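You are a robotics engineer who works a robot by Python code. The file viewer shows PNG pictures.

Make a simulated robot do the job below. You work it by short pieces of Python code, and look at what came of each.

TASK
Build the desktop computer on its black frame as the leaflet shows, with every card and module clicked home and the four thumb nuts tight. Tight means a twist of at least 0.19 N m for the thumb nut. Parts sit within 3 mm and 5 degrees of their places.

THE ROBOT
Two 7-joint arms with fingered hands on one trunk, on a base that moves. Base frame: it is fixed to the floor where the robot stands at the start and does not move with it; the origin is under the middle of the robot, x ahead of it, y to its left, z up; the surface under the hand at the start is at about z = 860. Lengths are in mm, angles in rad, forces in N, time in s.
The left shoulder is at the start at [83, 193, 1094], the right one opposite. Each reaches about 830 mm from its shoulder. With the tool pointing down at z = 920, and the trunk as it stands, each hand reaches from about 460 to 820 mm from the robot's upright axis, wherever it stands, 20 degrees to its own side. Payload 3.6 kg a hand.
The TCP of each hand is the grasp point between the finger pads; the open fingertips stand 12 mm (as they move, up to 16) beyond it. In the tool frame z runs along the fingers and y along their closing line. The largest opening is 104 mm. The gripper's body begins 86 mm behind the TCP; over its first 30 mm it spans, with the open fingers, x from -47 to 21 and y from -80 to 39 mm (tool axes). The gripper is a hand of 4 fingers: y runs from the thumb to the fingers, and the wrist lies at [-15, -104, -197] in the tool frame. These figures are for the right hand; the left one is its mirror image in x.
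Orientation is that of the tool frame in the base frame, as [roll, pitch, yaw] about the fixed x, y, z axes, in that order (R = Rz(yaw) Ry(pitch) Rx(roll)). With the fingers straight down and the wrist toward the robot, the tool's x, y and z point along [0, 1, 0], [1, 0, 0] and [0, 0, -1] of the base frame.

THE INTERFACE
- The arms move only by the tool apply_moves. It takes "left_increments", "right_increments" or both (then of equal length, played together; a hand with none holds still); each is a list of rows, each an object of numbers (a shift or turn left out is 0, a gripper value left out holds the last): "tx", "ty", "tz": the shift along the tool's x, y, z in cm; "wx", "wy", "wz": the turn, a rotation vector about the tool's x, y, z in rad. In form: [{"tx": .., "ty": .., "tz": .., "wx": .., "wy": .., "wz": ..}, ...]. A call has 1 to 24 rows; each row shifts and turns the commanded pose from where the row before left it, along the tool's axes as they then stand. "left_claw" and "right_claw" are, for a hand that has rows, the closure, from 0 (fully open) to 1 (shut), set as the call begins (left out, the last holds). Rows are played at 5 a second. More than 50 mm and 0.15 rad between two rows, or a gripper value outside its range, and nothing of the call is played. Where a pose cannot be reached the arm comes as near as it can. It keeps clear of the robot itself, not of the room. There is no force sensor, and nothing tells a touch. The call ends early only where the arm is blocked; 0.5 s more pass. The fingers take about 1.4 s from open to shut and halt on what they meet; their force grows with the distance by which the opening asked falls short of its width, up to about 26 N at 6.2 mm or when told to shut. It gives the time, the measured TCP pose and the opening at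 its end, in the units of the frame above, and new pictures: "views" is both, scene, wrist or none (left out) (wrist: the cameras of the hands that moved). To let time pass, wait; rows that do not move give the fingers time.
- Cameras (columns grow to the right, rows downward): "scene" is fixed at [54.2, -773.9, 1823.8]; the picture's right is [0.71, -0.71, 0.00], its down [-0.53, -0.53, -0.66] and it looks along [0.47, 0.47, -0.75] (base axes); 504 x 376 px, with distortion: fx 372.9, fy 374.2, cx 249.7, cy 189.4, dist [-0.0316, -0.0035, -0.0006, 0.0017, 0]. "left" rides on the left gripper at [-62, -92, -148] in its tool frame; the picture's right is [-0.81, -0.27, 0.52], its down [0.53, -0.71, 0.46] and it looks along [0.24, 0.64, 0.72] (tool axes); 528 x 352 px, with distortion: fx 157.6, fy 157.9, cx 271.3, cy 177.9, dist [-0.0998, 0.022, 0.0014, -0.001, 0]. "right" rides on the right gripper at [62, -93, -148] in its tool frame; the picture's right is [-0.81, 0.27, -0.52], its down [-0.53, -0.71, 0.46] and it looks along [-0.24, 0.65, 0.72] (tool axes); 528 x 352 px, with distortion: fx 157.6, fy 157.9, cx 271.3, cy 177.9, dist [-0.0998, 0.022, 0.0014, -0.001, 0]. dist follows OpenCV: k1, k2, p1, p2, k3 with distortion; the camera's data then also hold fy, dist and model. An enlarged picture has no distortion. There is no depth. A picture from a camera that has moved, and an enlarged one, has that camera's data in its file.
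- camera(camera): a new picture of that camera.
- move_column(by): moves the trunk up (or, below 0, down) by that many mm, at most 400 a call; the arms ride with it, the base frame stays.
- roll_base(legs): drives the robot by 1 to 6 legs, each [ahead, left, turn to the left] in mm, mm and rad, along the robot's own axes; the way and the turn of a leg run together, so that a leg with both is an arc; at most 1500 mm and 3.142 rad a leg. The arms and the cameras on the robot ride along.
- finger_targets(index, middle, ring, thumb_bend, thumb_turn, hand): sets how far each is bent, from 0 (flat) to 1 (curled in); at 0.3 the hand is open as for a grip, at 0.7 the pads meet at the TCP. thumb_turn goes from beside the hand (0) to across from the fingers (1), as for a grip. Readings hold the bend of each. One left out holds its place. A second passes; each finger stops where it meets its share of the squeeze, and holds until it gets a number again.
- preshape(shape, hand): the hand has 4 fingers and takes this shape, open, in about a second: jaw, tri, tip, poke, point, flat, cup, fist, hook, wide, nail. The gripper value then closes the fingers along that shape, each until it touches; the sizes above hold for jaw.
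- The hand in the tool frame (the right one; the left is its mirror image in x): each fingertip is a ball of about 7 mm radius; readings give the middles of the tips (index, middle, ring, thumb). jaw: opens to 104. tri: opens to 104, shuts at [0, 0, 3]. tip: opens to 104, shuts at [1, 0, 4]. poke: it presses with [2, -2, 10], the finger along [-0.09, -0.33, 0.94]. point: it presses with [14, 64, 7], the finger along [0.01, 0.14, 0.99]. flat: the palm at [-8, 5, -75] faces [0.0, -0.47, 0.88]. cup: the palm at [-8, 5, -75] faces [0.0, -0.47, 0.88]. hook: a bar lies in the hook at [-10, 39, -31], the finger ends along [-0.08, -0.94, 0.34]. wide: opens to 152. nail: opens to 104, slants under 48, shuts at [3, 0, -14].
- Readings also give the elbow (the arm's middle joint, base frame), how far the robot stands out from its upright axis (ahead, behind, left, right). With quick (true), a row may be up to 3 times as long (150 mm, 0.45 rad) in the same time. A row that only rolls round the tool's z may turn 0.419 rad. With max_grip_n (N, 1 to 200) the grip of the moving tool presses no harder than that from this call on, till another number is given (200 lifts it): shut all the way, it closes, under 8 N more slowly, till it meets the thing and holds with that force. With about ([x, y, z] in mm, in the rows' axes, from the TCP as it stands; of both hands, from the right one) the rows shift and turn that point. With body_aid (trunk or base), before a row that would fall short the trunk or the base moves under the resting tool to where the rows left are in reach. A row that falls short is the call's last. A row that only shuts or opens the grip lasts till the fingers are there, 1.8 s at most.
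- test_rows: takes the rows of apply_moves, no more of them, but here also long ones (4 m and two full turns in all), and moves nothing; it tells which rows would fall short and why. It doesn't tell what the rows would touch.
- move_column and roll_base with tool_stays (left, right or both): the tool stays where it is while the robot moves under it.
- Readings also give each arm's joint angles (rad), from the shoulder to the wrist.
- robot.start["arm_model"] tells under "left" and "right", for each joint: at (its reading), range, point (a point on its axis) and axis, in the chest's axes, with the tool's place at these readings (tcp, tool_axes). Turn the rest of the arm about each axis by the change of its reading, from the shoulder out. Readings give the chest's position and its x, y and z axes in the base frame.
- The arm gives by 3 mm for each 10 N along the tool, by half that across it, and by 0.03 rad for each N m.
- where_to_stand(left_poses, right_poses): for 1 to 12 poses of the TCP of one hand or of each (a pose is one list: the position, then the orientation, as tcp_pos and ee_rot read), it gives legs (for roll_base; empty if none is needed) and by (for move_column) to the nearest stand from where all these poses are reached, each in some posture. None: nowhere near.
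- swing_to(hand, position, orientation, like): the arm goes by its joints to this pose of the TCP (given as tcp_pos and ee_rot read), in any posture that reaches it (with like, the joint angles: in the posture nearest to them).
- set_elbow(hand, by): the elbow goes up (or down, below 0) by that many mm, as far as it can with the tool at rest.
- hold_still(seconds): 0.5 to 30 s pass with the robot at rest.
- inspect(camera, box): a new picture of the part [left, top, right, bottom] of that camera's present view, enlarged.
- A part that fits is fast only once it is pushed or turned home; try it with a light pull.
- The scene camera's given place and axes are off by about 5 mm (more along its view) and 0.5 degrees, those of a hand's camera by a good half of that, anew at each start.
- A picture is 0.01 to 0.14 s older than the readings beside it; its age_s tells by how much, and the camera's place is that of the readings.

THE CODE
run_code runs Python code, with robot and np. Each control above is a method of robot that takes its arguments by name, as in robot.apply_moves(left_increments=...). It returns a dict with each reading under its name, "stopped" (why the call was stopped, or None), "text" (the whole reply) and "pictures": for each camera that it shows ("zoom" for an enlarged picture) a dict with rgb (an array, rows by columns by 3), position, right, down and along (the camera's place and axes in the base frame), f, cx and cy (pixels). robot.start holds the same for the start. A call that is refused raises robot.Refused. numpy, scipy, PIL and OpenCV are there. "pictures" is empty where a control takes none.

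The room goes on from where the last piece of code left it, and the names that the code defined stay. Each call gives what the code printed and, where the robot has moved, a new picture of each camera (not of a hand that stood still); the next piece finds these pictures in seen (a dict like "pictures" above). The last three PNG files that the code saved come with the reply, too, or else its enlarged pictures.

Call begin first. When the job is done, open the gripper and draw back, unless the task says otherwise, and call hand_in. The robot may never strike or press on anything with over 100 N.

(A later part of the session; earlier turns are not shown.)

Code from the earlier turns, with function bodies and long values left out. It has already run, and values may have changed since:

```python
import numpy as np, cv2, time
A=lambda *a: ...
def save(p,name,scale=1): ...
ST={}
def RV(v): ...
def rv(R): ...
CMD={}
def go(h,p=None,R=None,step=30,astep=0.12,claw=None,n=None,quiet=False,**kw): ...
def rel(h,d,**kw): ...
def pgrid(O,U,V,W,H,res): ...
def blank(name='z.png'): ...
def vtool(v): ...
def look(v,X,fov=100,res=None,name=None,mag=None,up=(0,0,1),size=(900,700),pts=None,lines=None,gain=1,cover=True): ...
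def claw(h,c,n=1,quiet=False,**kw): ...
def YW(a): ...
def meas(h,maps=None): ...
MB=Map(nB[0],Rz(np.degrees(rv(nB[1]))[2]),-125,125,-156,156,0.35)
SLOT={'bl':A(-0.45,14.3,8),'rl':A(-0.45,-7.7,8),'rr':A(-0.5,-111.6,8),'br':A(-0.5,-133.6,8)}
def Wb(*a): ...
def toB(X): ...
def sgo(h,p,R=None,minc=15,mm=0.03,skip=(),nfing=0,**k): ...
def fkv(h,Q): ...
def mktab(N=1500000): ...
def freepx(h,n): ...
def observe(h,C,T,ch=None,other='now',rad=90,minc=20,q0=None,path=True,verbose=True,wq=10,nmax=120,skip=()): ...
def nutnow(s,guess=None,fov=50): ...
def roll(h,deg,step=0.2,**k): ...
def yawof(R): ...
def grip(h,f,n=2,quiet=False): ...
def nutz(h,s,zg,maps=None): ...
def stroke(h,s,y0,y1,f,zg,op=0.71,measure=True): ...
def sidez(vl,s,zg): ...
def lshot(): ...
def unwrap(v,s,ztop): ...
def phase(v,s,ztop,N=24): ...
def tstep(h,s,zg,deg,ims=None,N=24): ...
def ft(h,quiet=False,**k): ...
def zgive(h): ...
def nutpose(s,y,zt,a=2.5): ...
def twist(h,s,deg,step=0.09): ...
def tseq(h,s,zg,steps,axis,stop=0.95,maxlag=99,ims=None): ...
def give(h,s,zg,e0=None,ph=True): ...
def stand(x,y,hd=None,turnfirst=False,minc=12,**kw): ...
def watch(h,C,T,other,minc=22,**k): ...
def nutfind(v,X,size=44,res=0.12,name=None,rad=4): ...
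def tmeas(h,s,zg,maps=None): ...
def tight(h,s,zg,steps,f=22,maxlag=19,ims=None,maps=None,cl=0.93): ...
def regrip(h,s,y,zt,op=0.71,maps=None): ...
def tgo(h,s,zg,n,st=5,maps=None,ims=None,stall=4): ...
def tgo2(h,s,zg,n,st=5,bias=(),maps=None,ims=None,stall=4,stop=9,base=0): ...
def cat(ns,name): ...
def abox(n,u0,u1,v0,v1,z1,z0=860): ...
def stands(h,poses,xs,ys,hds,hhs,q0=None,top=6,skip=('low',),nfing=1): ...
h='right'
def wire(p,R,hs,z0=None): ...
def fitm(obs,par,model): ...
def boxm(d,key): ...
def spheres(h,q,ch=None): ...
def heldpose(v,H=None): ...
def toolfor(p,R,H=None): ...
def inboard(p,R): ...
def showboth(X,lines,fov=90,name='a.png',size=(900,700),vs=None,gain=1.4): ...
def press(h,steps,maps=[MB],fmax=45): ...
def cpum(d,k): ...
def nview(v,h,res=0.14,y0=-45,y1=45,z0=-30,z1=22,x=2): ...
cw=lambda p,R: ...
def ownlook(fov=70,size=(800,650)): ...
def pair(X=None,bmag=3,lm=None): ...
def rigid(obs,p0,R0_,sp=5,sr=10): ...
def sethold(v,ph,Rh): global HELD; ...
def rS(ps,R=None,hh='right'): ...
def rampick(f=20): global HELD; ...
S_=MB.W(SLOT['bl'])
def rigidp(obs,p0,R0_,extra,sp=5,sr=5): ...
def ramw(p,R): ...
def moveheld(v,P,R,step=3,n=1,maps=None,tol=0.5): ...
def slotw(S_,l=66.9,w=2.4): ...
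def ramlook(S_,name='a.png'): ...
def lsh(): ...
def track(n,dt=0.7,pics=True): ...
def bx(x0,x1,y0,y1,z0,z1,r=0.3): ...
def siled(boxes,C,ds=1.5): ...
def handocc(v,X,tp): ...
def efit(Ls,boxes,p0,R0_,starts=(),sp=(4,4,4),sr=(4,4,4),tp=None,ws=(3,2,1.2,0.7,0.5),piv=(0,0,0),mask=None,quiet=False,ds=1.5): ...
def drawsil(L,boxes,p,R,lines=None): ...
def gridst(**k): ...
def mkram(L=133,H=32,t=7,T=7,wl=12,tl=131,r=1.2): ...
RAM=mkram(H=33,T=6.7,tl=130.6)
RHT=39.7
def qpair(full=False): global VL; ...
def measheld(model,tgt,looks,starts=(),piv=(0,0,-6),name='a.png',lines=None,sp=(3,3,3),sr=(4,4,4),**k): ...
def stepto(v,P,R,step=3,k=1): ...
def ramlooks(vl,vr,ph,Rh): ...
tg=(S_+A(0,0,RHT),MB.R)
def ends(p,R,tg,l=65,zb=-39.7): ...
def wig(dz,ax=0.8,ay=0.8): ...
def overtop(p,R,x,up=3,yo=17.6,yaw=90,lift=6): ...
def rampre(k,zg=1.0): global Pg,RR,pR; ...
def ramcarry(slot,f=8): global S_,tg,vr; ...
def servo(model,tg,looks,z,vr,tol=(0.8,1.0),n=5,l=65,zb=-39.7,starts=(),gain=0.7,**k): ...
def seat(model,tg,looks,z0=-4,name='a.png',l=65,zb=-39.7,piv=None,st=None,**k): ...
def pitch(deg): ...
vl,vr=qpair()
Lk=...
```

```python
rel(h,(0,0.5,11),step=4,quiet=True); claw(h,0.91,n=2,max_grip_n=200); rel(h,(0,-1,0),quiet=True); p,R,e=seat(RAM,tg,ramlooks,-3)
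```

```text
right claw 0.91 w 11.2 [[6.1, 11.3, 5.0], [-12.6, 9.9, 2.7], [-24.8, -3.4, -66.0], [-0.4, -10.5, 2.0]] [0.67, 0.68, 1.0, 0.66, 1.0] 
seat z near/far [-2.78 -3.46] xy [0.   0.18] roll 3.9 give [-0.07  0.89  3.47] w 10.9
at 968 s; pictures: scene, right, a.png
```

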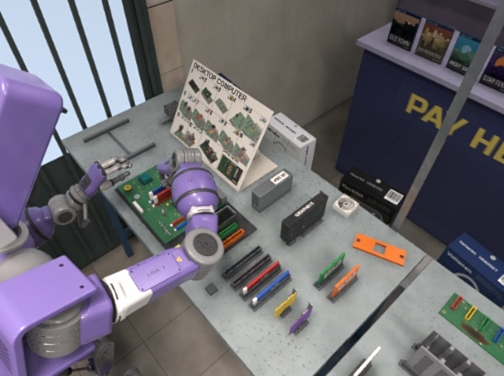

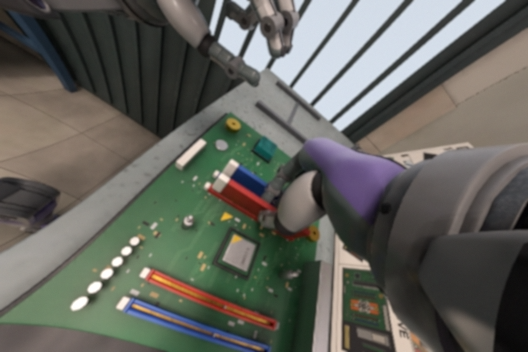

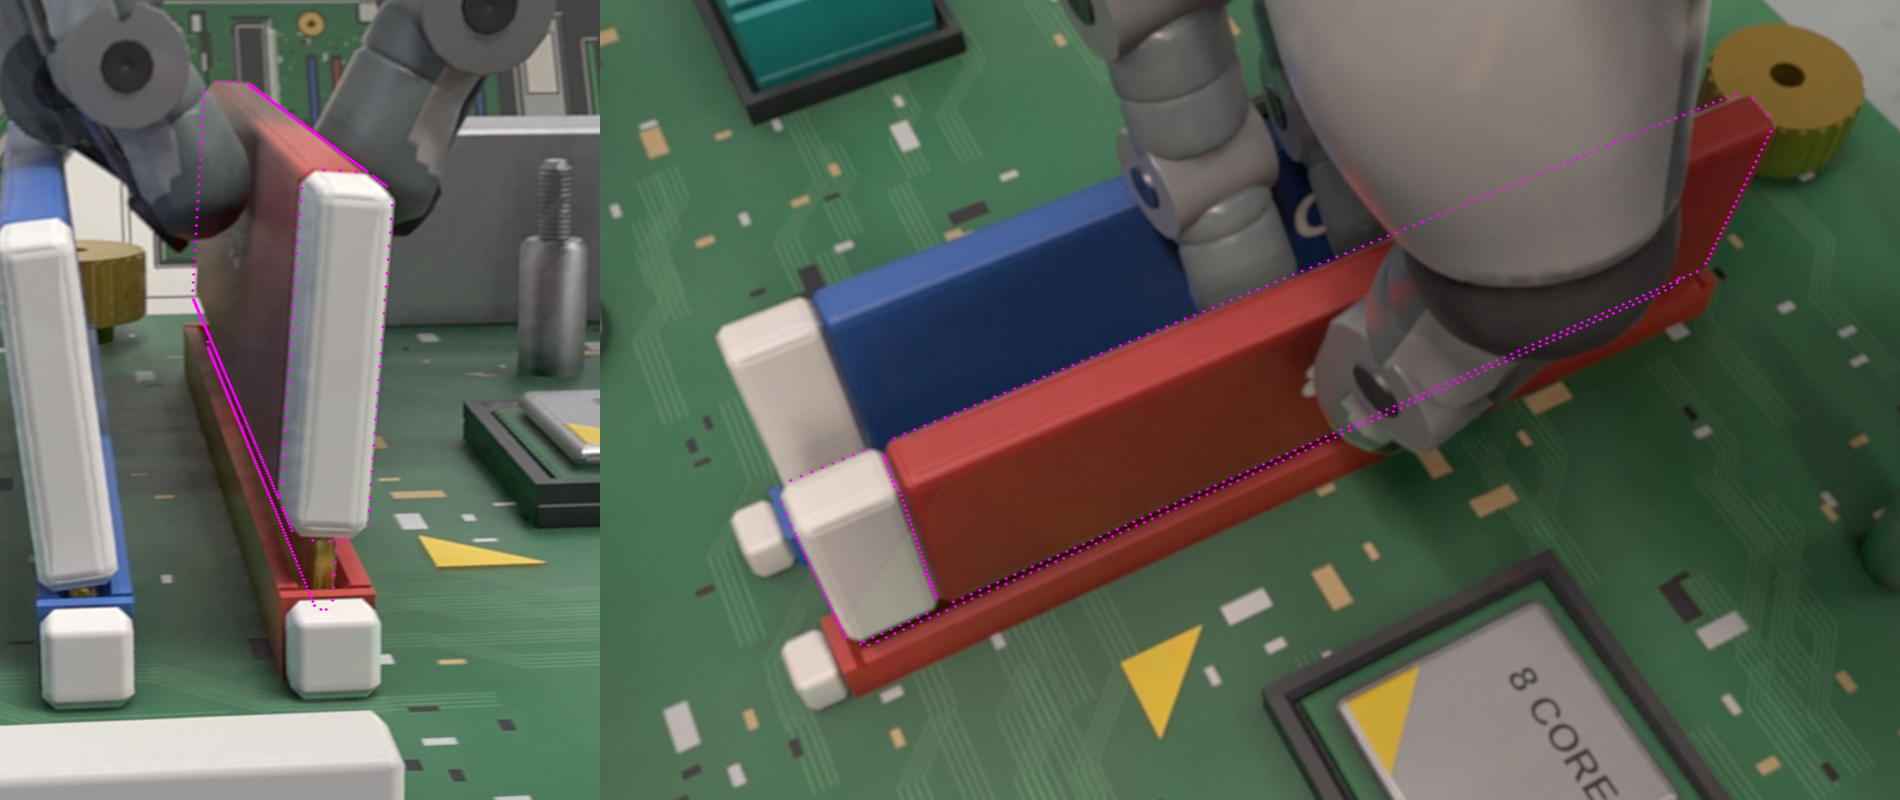

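```python
rel(h,(0,1.5,3),quiet=True); claw(h,0.86,n=2); p,R,e=seat(RAM,tg,ramlooks,-3)
```

```text
right claw 0.86 w 13.1 [[9.3, 13.8, 3.2], [-8.5, 12.8, 4.4], [-25.3, -6.7, -54.9], [-0.3, -14.9, 2.6]] [0.64, 0.65, 0.95, 0.65, 1.0] 
seat z near/far [-2.93 -3.5 ] xy [-0.02  0.16] roll 3.8 give [ 0.78 -0.29  2.82] w 13.1
at 969 s; pictures: scene, a.png
```

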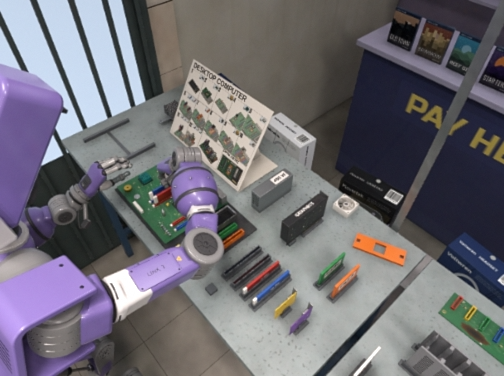

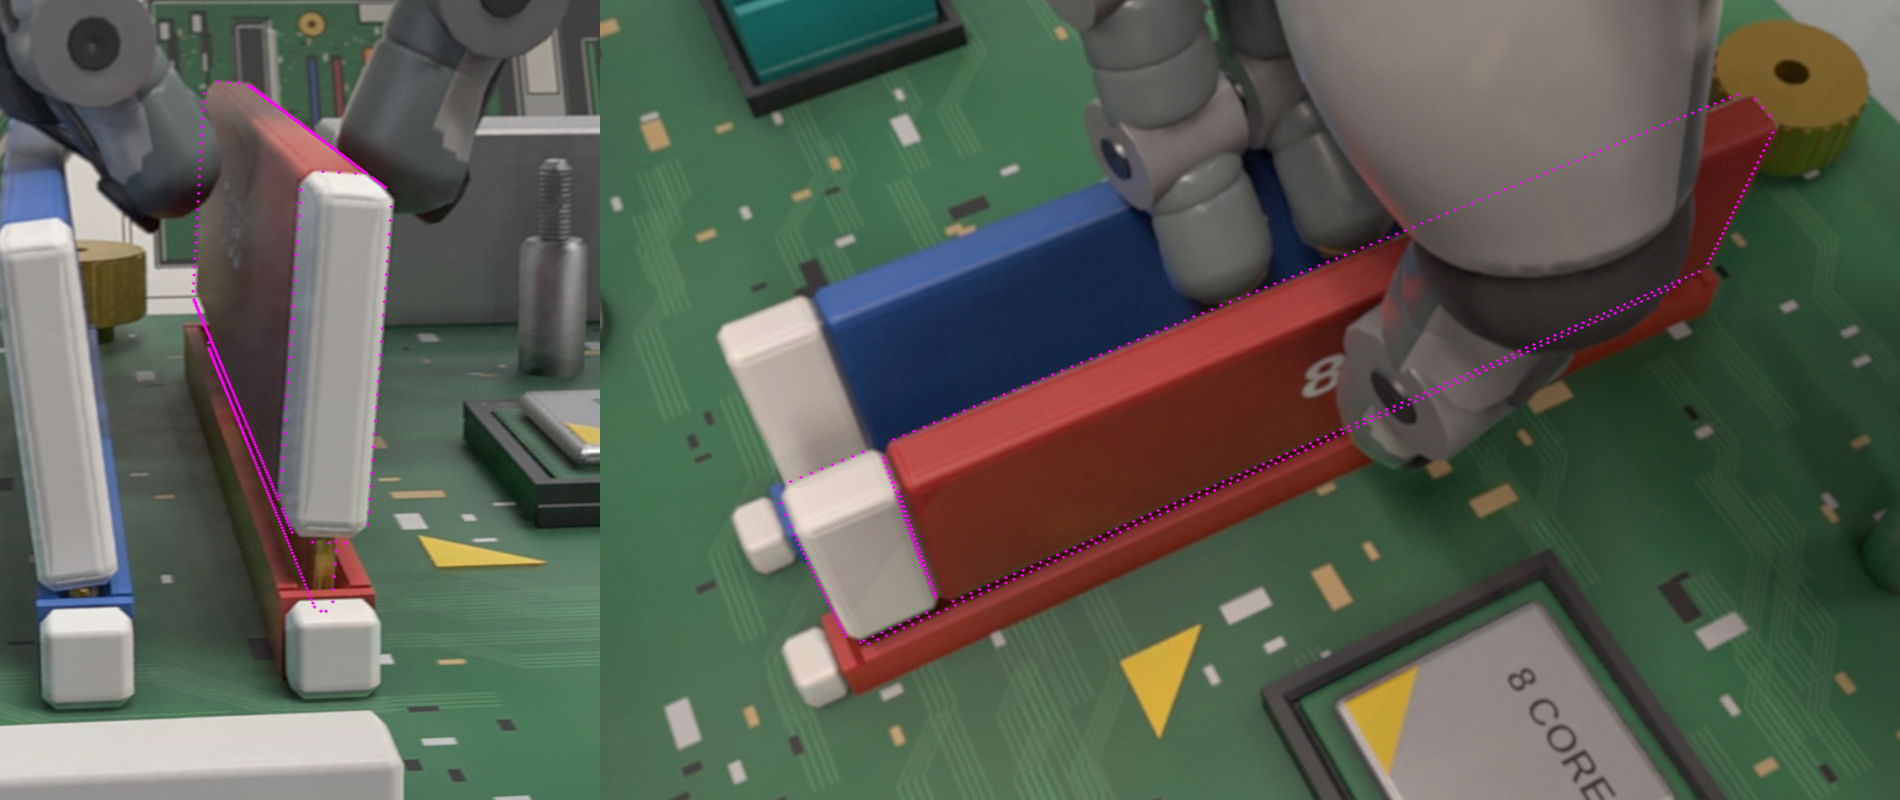

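```python
rel(h,(0,0,22),step=6,quiet=True); claw(h,0.8,n=2,quiet=True)
overtop(p,R,0,up=3,yo=17.3,lift=4)
o=press(h,[5,3,3,3,2,2,2],fmax=38)
p,R,e=seat(RAM,tg,ramlooks,-5)
```

```text
fix right [-0.5  -0.24 -0.08] [ 0.17 -0.   -0.13] q [ 1.66  0.26 -1.24  1.35  1.46 -1.12 -0.46]
 z 56.61 F [2. 8. 8.] xy [0.3 1.2] w 20.1 [[9, 17, 4], [-9, 18, 4], [0, -17, 3]]
 z 56.08 F [-0. 10. 17.] xy [-0.1  1.5] w 20.2 [[9, 15, 2], [-9, 17, 3], [0, -17, 3]]
 z 56.02 F [-5. 16. 26.] xy [-0.8  2.4] w 18.4 [[8, 16, 4], [-8, 17, 4], [0, -17, 3]]
 z 52.77 F [-2. 17. 26.] xy [-0.2  2.6] w 20.7 [[8, 18, 5], [-9, 19, 3], [0, -17, 3]]
 z 52.91 F [-1. 18. 33.] xy [-0.1  2.6] w 20.4 [[9, 17, 4], [-9, 18, 4], [0, -17, 3]]
 z 52.56 F [ 2. 20. 38.] xy [0.2 3. ] w 20.5 [[9, 17, 4], [-9, 18, 4], [0, -17, 3]]
seat z near/far [-6.94 -7.29] xy [0.   0.04] roll -0.1 give [ 0.09  3.36 13.56] w 20.5
at 976 s; pictures: scene, right, a.png
```

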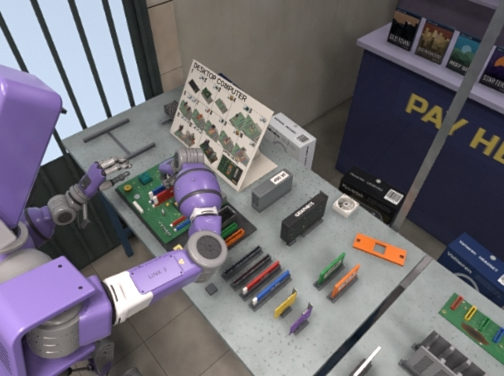

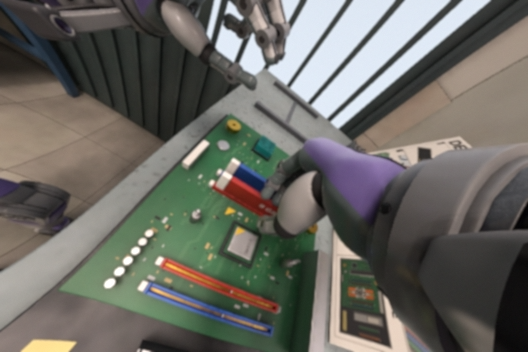

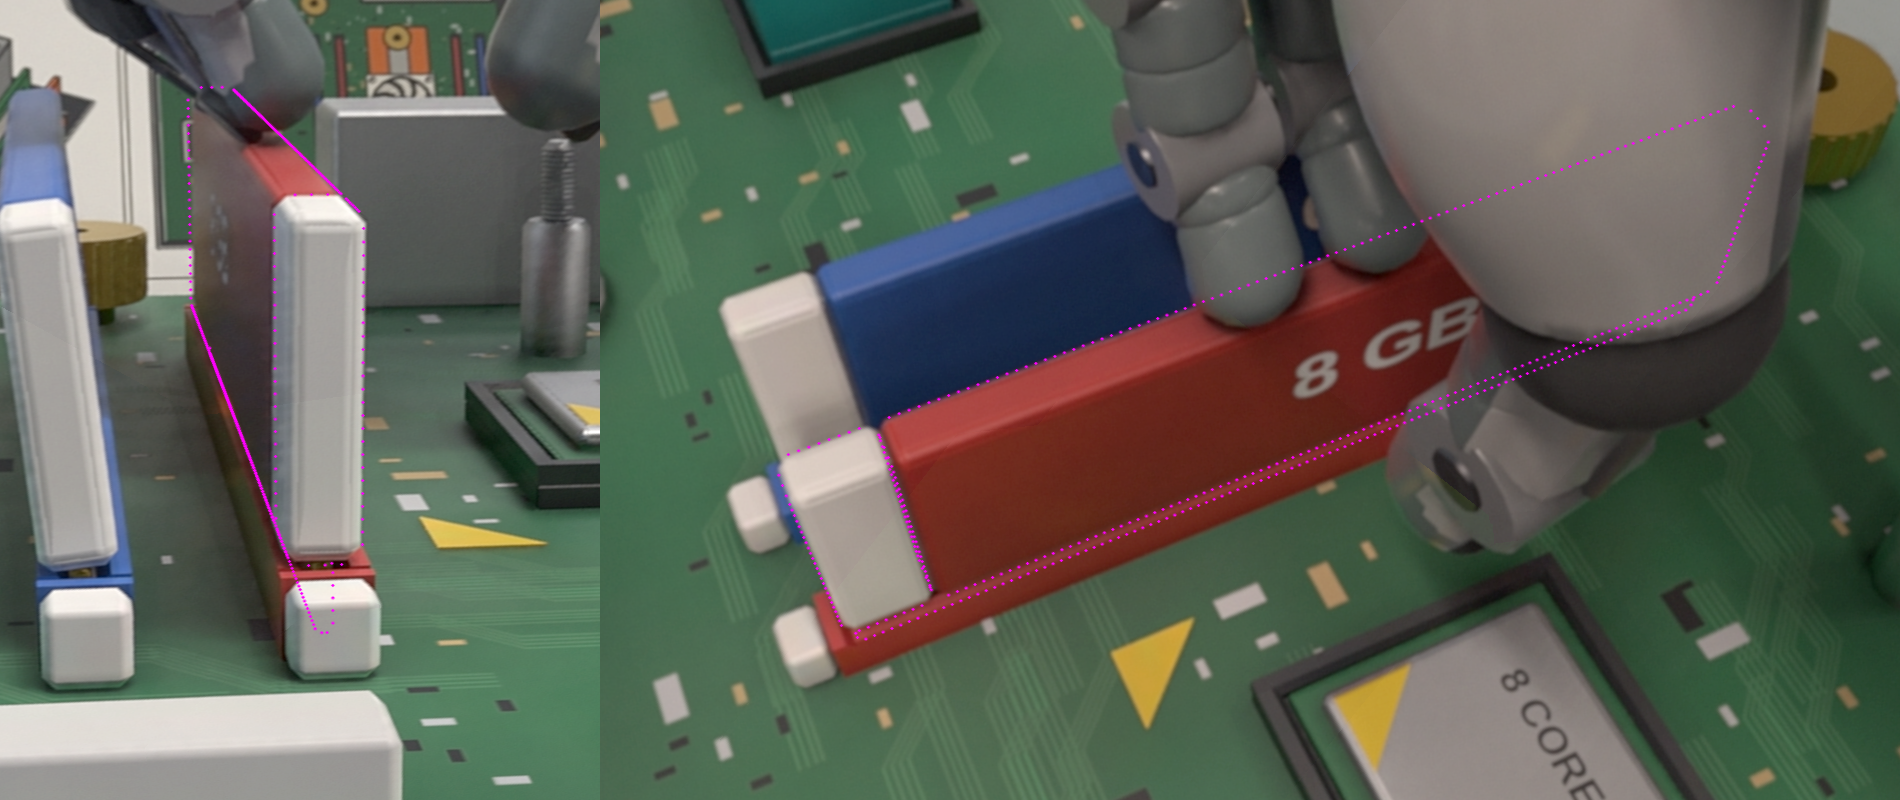

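```python
rel(h,(0,1.0,22),step=6,quiet=True)
tgb=(MB.W(SLOT['bl'])+A(0,0,RHT),MB.R)
p,R,e=seat(RAM,tgb,ramlooks,-6.7,name=None,st=gridst(rx=(-6,-4,-2,0)))
overtop(p,R,0,up=3,yo=17.3,lift=3); o=press(h,[5,2],fmax=15)
for i in range(3):
    p,R,e=seat(RAM,tgb,ramlooks,-6.7,st=gridst(rx=(-6,-4,-2,0,2))); r=np.degrees(rv(MB.R.T@R))[0]
    if abs(r)<0.8: break
    rel(h,MB.R@A(0,np.clip(r*0.7,-2.5,2.5),0),n=1,quiet=True)
```

```text
seat z near/far [-7.08 -7.16] xy [-0.  -0.2] roll -5.9 give [-0.22  0.75  3.29] w 19.7
fix right [-0.23  0.05 -0.58] [-0.11  0.26  0.01] q [ 1.66  0.17 -1.24  1.25  1.44 -1.12 -0.47]
 z 52.88 F [-0.  6. 11.] xy [-0.   0.8] w 20.5 [[9, 17, 4], [-9, 17, 4], [0, -17, 3]]
 z 52.34 F [-2.  8. 16.] xy [-0.3  1.2] w 21.1 [[9, 17, 4], [-9, 16, 3], [0, -17, 3]]
seat z near/far [-6.43 -6.11] xy [ 0.02 -0.15] roll -5.3 give [0.18 2.11 7.28] w 21.1
seat z near/far [-6.59 -7.34] xy [-0.02 -0.09] roll -2.1 give [-0.05  2.19  7.94] w 20.2
seat z near/far [-3.93 -4.13] xy [-0.01 -0.08] roll -2.5 give [0.05 2.06 7.87] w 20.7
at 982 s; pictures: scene, right, a.png
```

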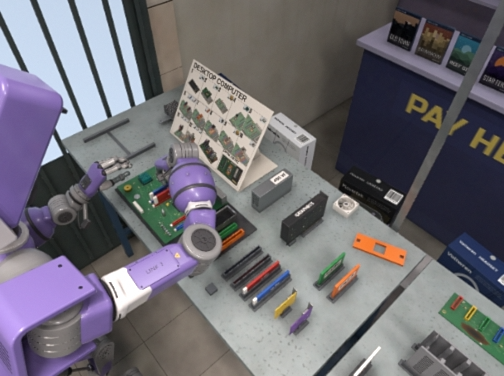

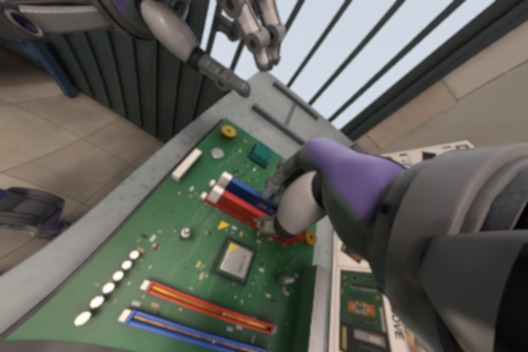

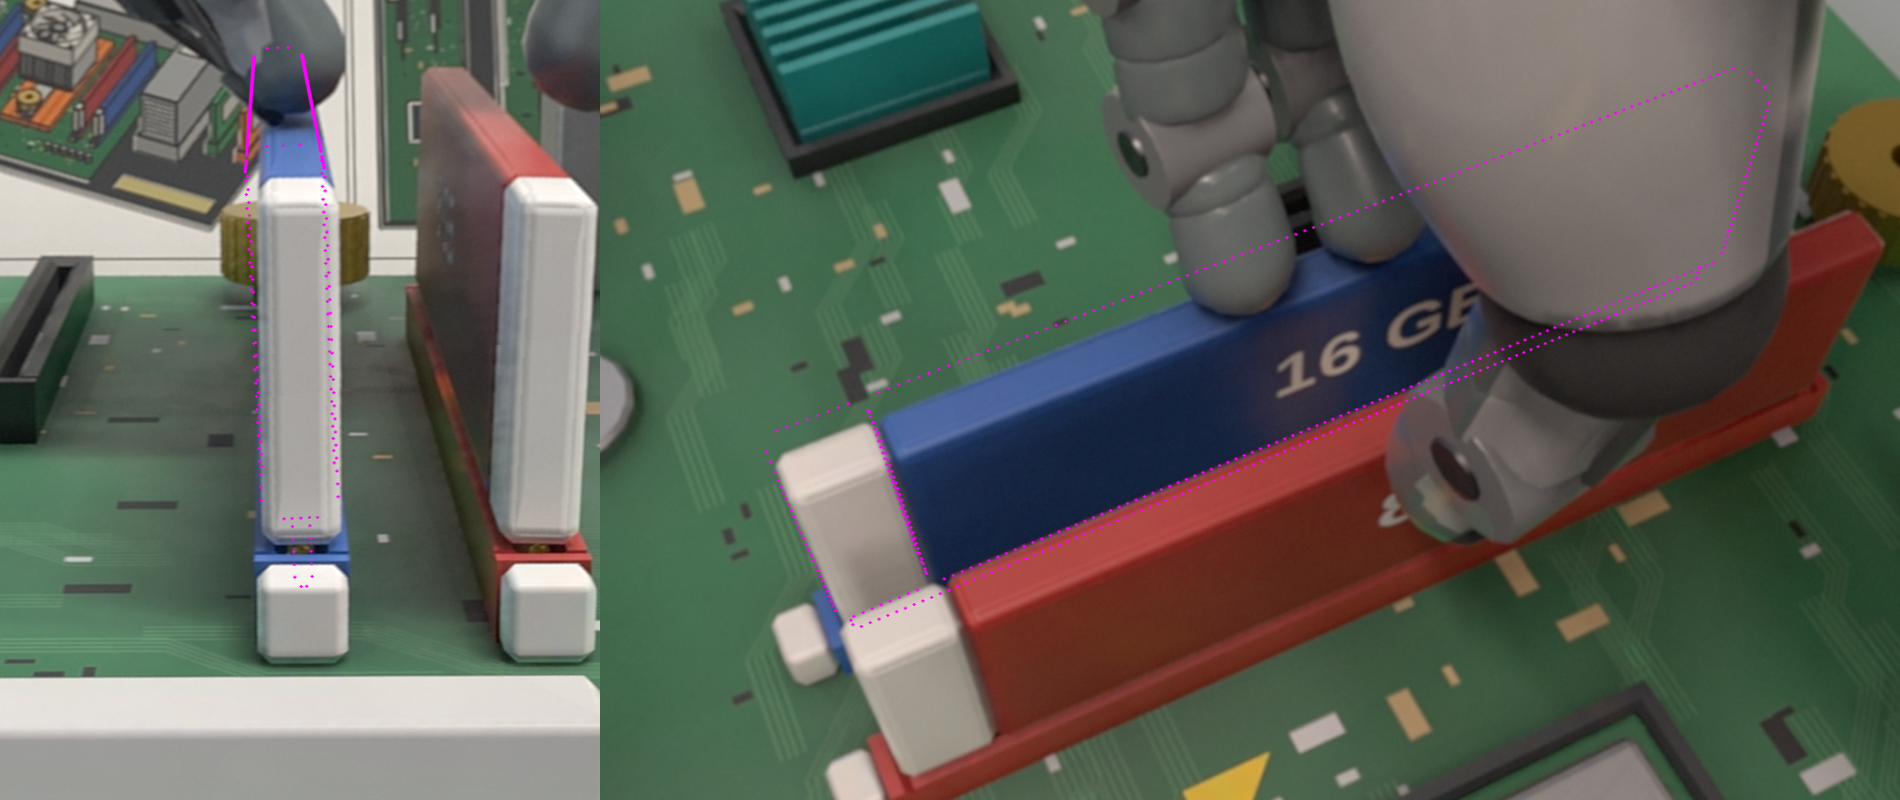

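```python
rel(h,(0,0.7,30),step=5,quiet=True)
def endcheck(vl,slots,name='a.png'):
    ims=[]
    for s in slots:
        y=SLOT[s][1]; G=MB.W(pgrid((-66.95,y+9,48),(0,-1,0),(0,0,-1),18,50,0.07)); vl.cover(G[::20,::20],6); im=vl.sample(G)[0]; im=np.ascontiguousarray((255*(im/255)**0.8).astype(np.uint8))
        for yy in (-3.5,3.5): cv2.line(im,(int((9+yy)/0.07),0),(int((9+yy)/0.07),im.shape[0]),(255,0,255),1)
        for z in (41,8): cv2.line(im,(0,int((48-z)/0.07)),(im.shape[1],int((48-z)/0.07)),(255,0,255),1)
        ims.append(im)
    save(np.hstack(ims),name)
vl,vr=qpair(); endcheck(vl,['bl','rl'])
```

```text
at 984 s; pictures: scene, right, a.png
```

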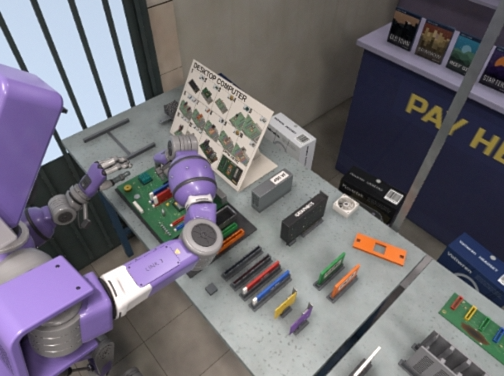

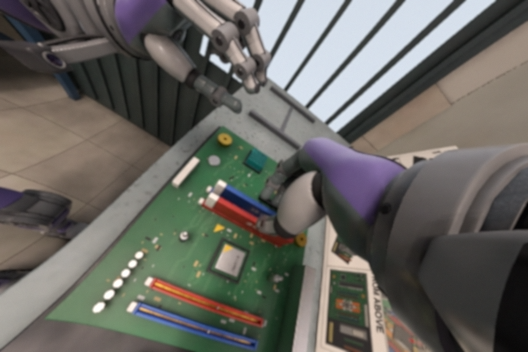

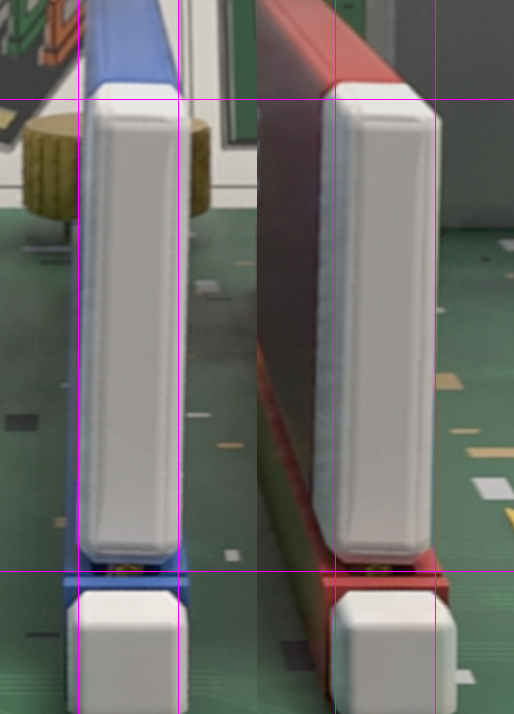

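```python
sgo(h,MB.W((0,-40,115)),YW(90),minc=0); sgo(h,Wb(458.9,-440,1000),YW(90))
oS=rS([MB.W((0,-111,38)),MB.W((0,-111,105)),MB.W((0,-133,105))])
o=observe('left',MB.W((-255,-110,70)),MB.W((0,-122,15)),other=oS,minc=22)
print(watch('left',MB.W((-255,-110,70)),MB.W((0,-122,15)),oS,minc=22))
rampre(3,zg=2.0)
```

```text
r t985 p [442.2 -58.6 995.5] err [ 0.1 -0.5  0.7] [ 0.2 -0.1 -0.1] w 20.4 q [ 1.74  0.3  -1.18  1.41  1.51 -1.22 -0.41] 
r t988 p [ 428.7 -469.5  999.9] err [-1.8 -1.7 -0.1] [ 0.3 -0.  -0.1] w 20.4 q [ 1.52  1.17 -0.91  1.45  1.96 -1.51 -1.18] 
1103 cands
sc-6 q [ 0.15  0.27 -0.4   2.22  0.51  0.2  -0.48] tcp [ 356. -104. 1016.] z [ 0.94 -0.28 -0.19] cam [ 183. -112.  950.] clr 37 body path 37 body m0.29
sc-2 q [ 0.09  0.17 -0.33  2.21  0.5   0.14 -0.42] tcp [361. -90. 998.] z [ 0.93 -0.25 -0.26] cam [ 183. -112.  950.] clr 23 body path 23 body m0.30
sc-1 q [ 0.22  0.41 -0.51  2.22  1.2   0.29 -1.08] tcp [ 360. -105. 1006.] z [ 0.93 -0.28 -0.24] cam [ 183. -112.  950.] clr 40 other path 40 other m0.29
watch q [ 0.15  0.27 -0.4   2.22  0.51  0.2  -0.48] cam [ 183. -112.  950.] tcp [ 356. -104. 1016.] clr (np.float64(36.6058762745908), 'body') (np.float64(36.6058762745908), 'body')
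l t989 p [ 355.9 -104.4 1016.3] err [-0.3  0.   0.4] [-0.1  0.1  0.1] w 28.1 q [ 0.14  0.25 -0.39  2.22  0.42  0.18 -0.4 ] 
True
r t990 p [ 427.3 -487.   982.8] err [-2.  -0.2  0.2] [ 0.3 -0.  -0.1] w 19.0 q [ 1.49  1.18 -0.91  1.41  1.97 -1.5  -1.25] 
fix right [0.83 0.54 1.27] [ 0.27 -0.03 -0.08] q [ 1.38  1.15 -0.96  1.35  1.96 -1.38 -1.36]
fix right [ 0.02 -0.91  0.49] [-0.42 -0.13 -0.08] q [ 1.36  1.14 -0.96  1.35  1.95 -1.36 -1.38]
efit [np.float64(0.73)] [ 1.   -1.42 -0.04 -0.   -0.01  0.07] others [np.float64(0.73), np.float64(0.73), np.float64(0.71)]
stick in tool [-0.9 -0.7 -1.5] 18.9
at 993 s; pictures: scene, right, left, a.png
```

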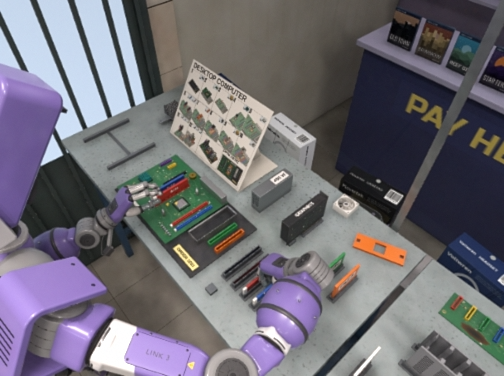

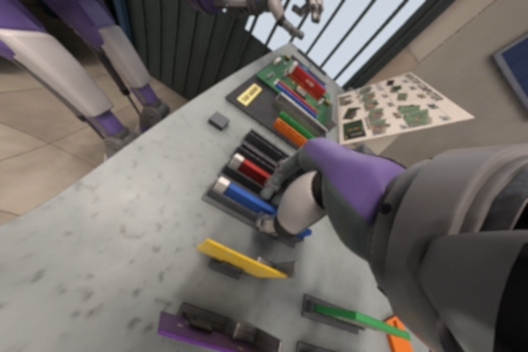

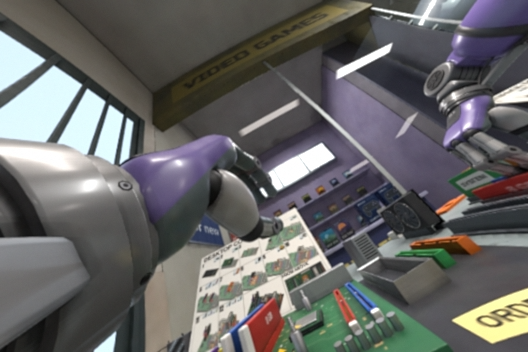

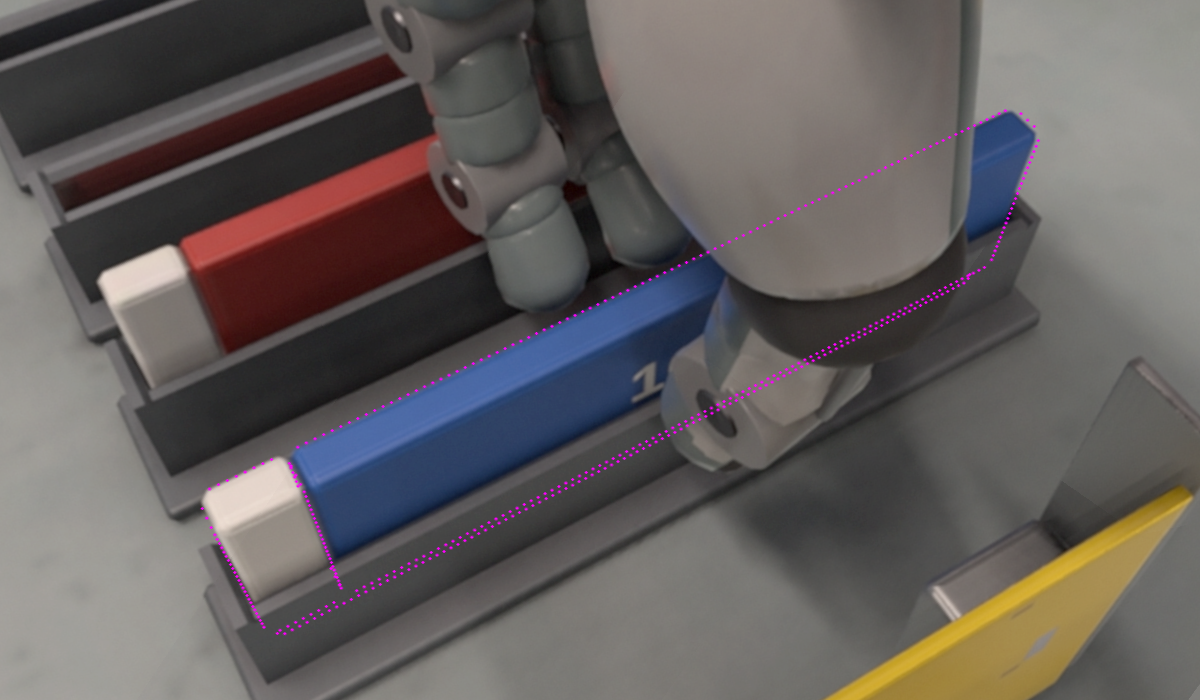

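```python
def ramcarry(slot,f=8):
    global S_,tg,vr
    rampick(f); S_=MB.W(SLOT[slot]); tg=(S_+A(0,0,RHT),MB.R)
    p,R=toolfor(tg[0]+A(0,-120,50),MB.R); sgo(h,p,R,step=25)
    p,R=toolfor(tg[0]+A(0,0,CZ),MB.R); sgo(h,p,R,step=15,skip=('low',))
    p,R=toolfor(tg[0]+A(0,0,12),MB.R); go(h,p,R,step=10,quiet=True)
    p,R,vr,Ls=measheld(RAM,tg,ramlooks,gridst(rz=(-4,-2,0,2,4),rx=(-3,0,3),ry=(-1,1)))
CZ=28; ramcarry('br')
ok,vr=servo(RAM,tg,ramlooks,1.2,vr,starts=gridst(rz=(-1.5,1.5)))
if ok:
    g0=vtool(vr)[0]-CMD[h][0]; rel(h,(0,0,-5),step=2.5); p,R,vr,Ls=measheld(RAM,tg,ramlooks,gridst(z=(-1,1),rx=(-1.5,1.5))); print(ends(p,R,tg).round(2))
```

```text
right claw 1.0 w 1.8 [[9.0, 8.5, 3.5], [-7.3, 7.5, 4.0], [-25.5, -6.3, -61.9], [-0.2, -9.2, 3.0]] [0.69, 0.69, 1.0, 0.69, 1.0] 
held at [-0.8 -1.2 -1.8]
r t998 p [ 429.5 -485.5  993. ] err [-0.7  0.8  2.7] [ 0.1  0.  -0.4] w 1.8 q [ 1.54  1.18 -0.94  1.42  1.97 -1.51 -1.23] 
[[9.0, 8.5, 3.5], [-9.2, 7.8, 3.7], [-25.6, -4.3, -64.5], [-0.2, -9.2, 3.0]] 1.8
r t1001 p [ 433.7 -268.1  980.2] err [-1.2  2.1  4.5] [ 0.1 -0.2 -0.6] w 1.8 q [ 1.6   0.85 -1.07  1.68  1.72 -1.27 -0.69] 
r t1003 p [ 433.3 -151.5  956.9] err [-1.6 -1.3  3.2] [ 0.1 -0.2 -0.6] w 1.3 q [ 1.62  0.56 -1.16  1.6   1.54 -1.19 -0.5 ] 
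efit [np.float64(0.65), np.float64(0.68)] [ 0.43  0.69 -1.09 -2.24  2.29 -1.57] others [np.float64(0.67), np.float64(0.67), np.float64(0.66), np.float64(0.66), np.float64(0.66), np.float64(0.66)]
  off [-0.35  0.15 14.39] rot [-2.01  2.11 -1.84] give [-1.07 -0.69  3.49] w 1.3 t1004
  off [0.21 0.39 0.94] rot [-0.15  0.56  0.65] give [-0.9   0.12  2.88] w 2.6 t1005
   ends [[-0.15, -0.46, 1.57], [-0.22, 0.99, 0.32]]
r t1006 p [ 434.5 -150.8  925.4] err [-0.7 -0.4  5.9] [ 0.4  0.1 -0.5] w 3.0 q [ 1.54  0.58 -1.16  1.6   1.51 -1.12 -0.59] 
efit [np.float64(0.69), np.float64(0.73)] [-0.03  0.26  0.4   0.45 -0.32 -0.76] others [np.float64(0.71), np.float64(0.6), np.float64(0.6), np.float64(0.59), np.float64(0.44)]
  off [-0.04 -0.26 -1.11] rot [ 0.4   0.18 -0.11] give [-1.14 -0.73  5.42] w 3.0 t1006
[[-0.13  0.13 -0.92]
 [-0.21 -0.15 -1.28]]
at 1006 s; pictures: scene, right, a.png
```

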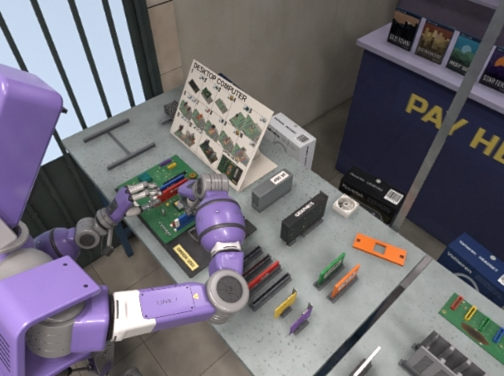

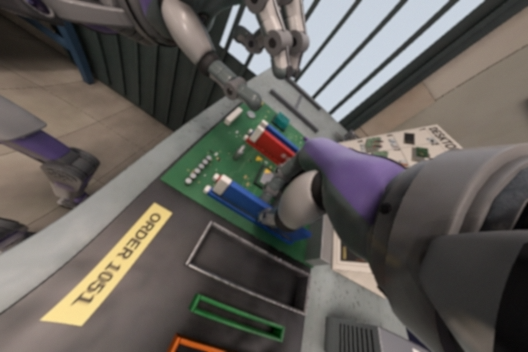

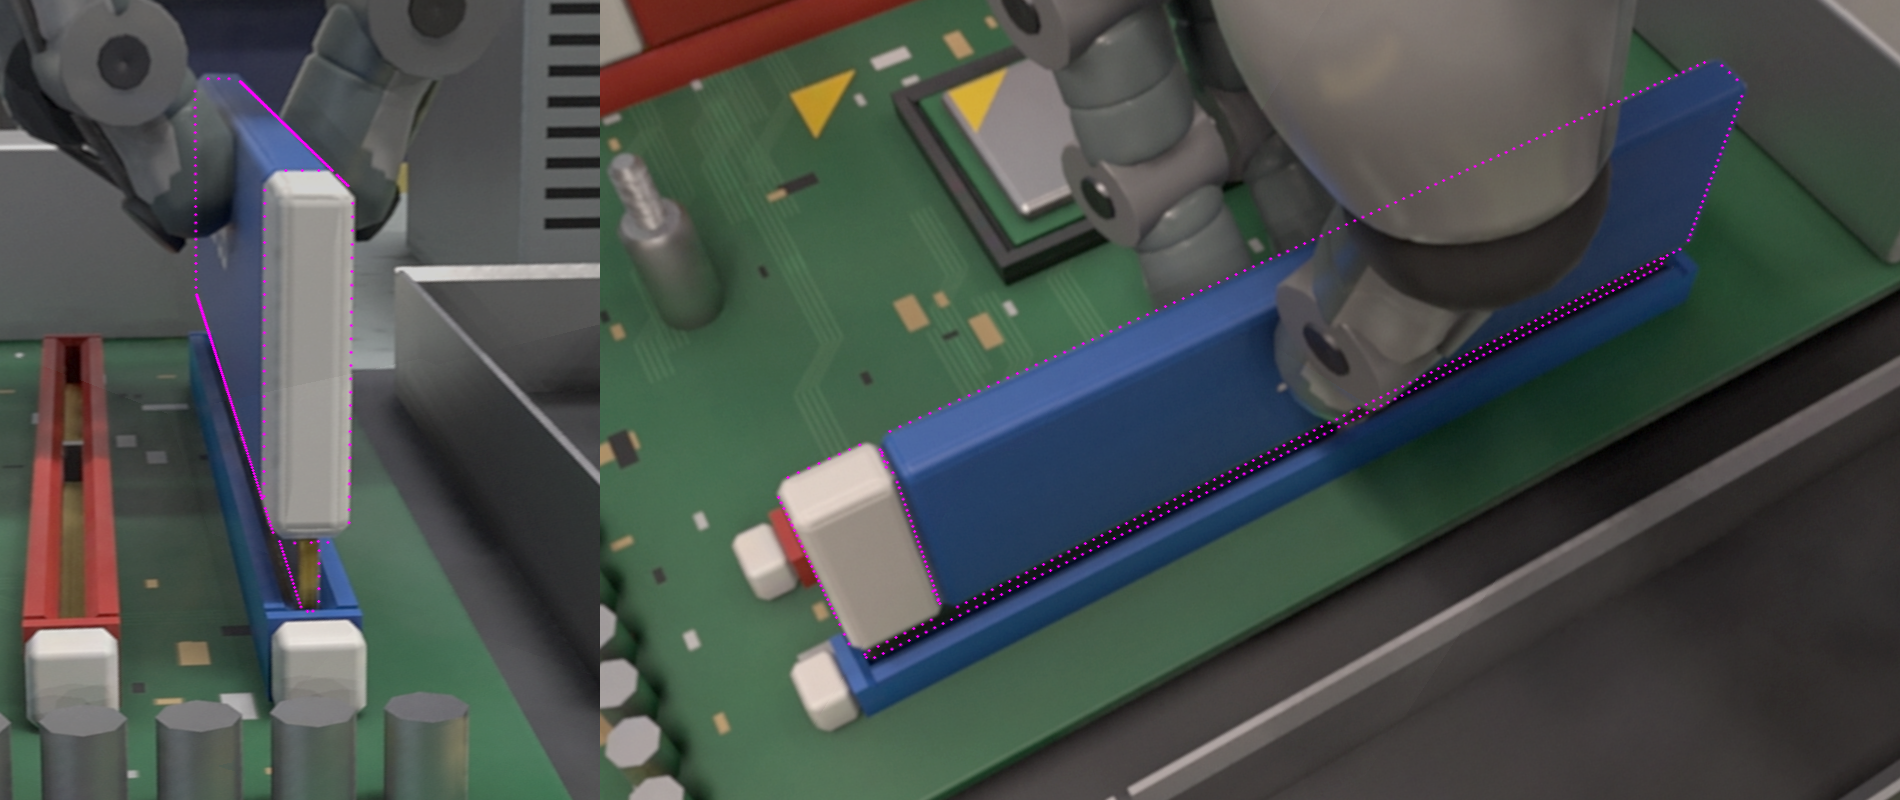

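```python
def gpush(model,tg,looks,g0,fmax=24,zok=-2.4,f=20,ky=-0.22,**k):
    claw(h,1.0,max_grip_n=f,n=1,quiet=True)
    for i in range(6):
        rel(h,MB.R@A(0,ky*2,-2),n=1,quiet=True); p,R,e=seat(model,tg,looks,-2,**k); F=(meas(h,[MB])[0]-CMD[h][0]-g0)[2]/0.3
        if e[:,2].max()<zok or F>fmax: break
    return p,R,e,F
def letgo(F,ky=-0.22,c=0.86):
    rel(h,MB.R@A(0,-ky*F*0.3,F*0.3),step=4,quiet=True); claw(h,c,n=2,max_grip_n=200,quiet=True); rel(h,(0,0,22),step=6,quiet=True)
def presshome(steps,ky=-0.22,kx=0,fmax=38,free=3):
    p0,R0_=meas(h,[MB]); e0=p0-CMD[h][0]; done=0
    for s in steps:
        ld=max(0,done+s-free)-max(0,done-free); done+=s
        rel(h,MB.R@A(kx*ld,ky*ld,-s),step=3,quiet=True); p,R=meas(h,[MB]); F=(p-CMD[h][0]-e0)[2]/0.3
        print(' z %.2f F %.0f xy'%(p[2]-MB.p[2],F),(p-p0)[:2].round(1))
        if F>fmax: break
    return F
def unpress(F,ky=-0.22,up=12): rel(h,MB.R@A(0,-ky*F*0.3,F*0.3),step=4,quiet=True); rel(h,(0,0,up),step=6,quiet=True)
p,R,e,F=gpush(RAM,tg,ramlooks,g0); print(F)
if e[:,2].max()<-1.8:
    letgo(F); claw(h,0.8,n=2,quiet=True); p,R,e=seat(RAM,tg,ramlooks,-3)
    overtop(p,R,0,up=3,yo=17.3,lift=4); F=presshome([5,3,3,3,2,2,2,2]); unpress(F,up=25); p,R,e=seat(RAM,tg,ramlooks,-6.7)
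    vl,vr=qpair(); endcheck(vl,['br'],'b.png')
```

```text
seat z near/far [-1.72 -1.04] xy [0.02 0.03] roll -0.7 give [-1.3  -0.05  6.82] w 1.9
seat z near/far [-2.34 -0.97] xy [ 0.04 -0.01] roll -1.1 give [-1.3   0.42  8.3 ] w 1.9
seat z near/far [-2.99 -1.38] xy [0.01 0.04] roll -0.7 give [-1.43  1.02  9.55] w 2.1
seat z near/far [-4.48 -0.95] xy [0.05 0.05] roll -0.3 give [-1.73  1.33 10.51] w 2.1
25.239852195438743
at 1008 s; pictures: scene, right, a.png
```

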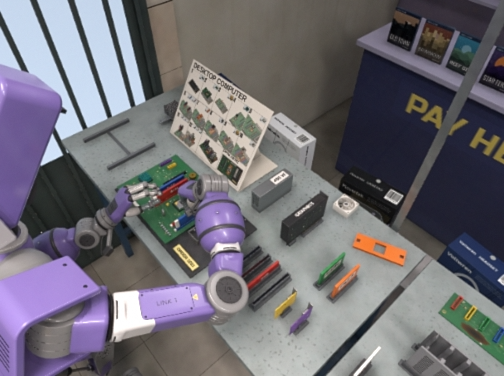

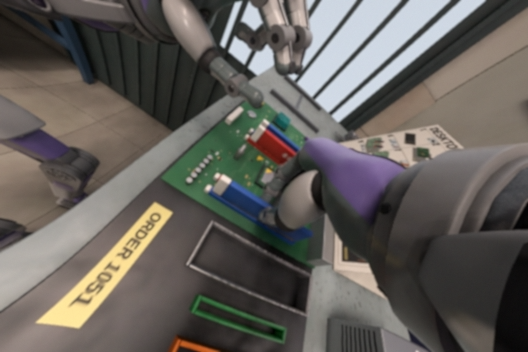

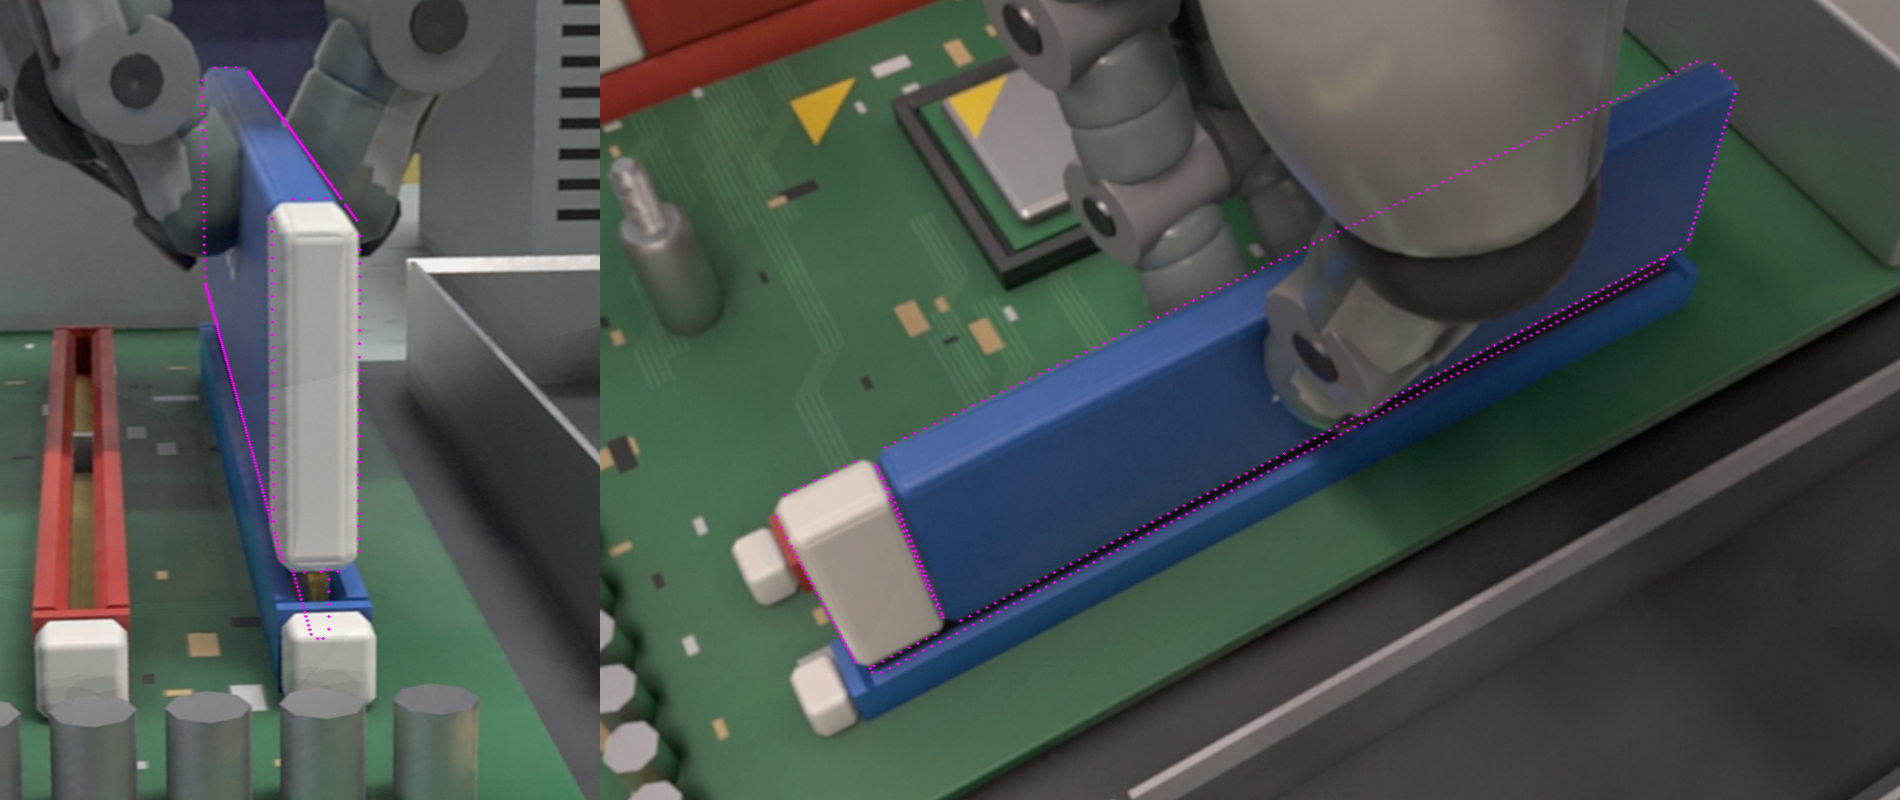

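```python
letgo(F); claw(h,0.8,n=2,quiet=True); p,R,e=seat(RAM,tg,ramlooks,-3,st=gridst(z=(-1,1),ry=(-1.5,-0.5),rx=(-2,2)))
overtop(p,R,22,up=3,yo=17.3,lift=4); F=presshome([5,3,3,3,2,2,2,2,2]); unpress(F,up=25); p,R,e=seat(RAM,tg,ramlooks,-6.7)
vl,vr=qpair(); endcheck(vl,['br'],'b.png')
```

```text
seat z near/far [-4.43 -1.36] xy [0.03 0.03] roll -0.6 give [-0.62 -0.01  3.22] w 19.6
fix right [-0.1  -0.82 -0.13] [-0.21 -0.28  0.37] q [ 1.59  0.56 -1.13  1.5   1.57 -1.21 -0.64]
 z 57.52 F 8 xy [0.2 0.8]
 z 57.85 F 20 xy [-0.4  0.4]
 z 56.69 F 26 xy [0.2 0.3]
 z 53.73 F 26 xy [ 1.  -0.3]
 z 53.67 F 32 xy [ 1.6 -0.1]
 z 53.00 F 37 xy [0.9 0.1]
 z 53.09 F 44 xy [0.8 0.4]
seat z near/far [-7.56 -8.52] xy [-0.02 -0.06] roll -0.5 give [-0.12  0.06  3.88] w 21.2
at 1022 s; pictures: scene, right, a.png, b.png
```

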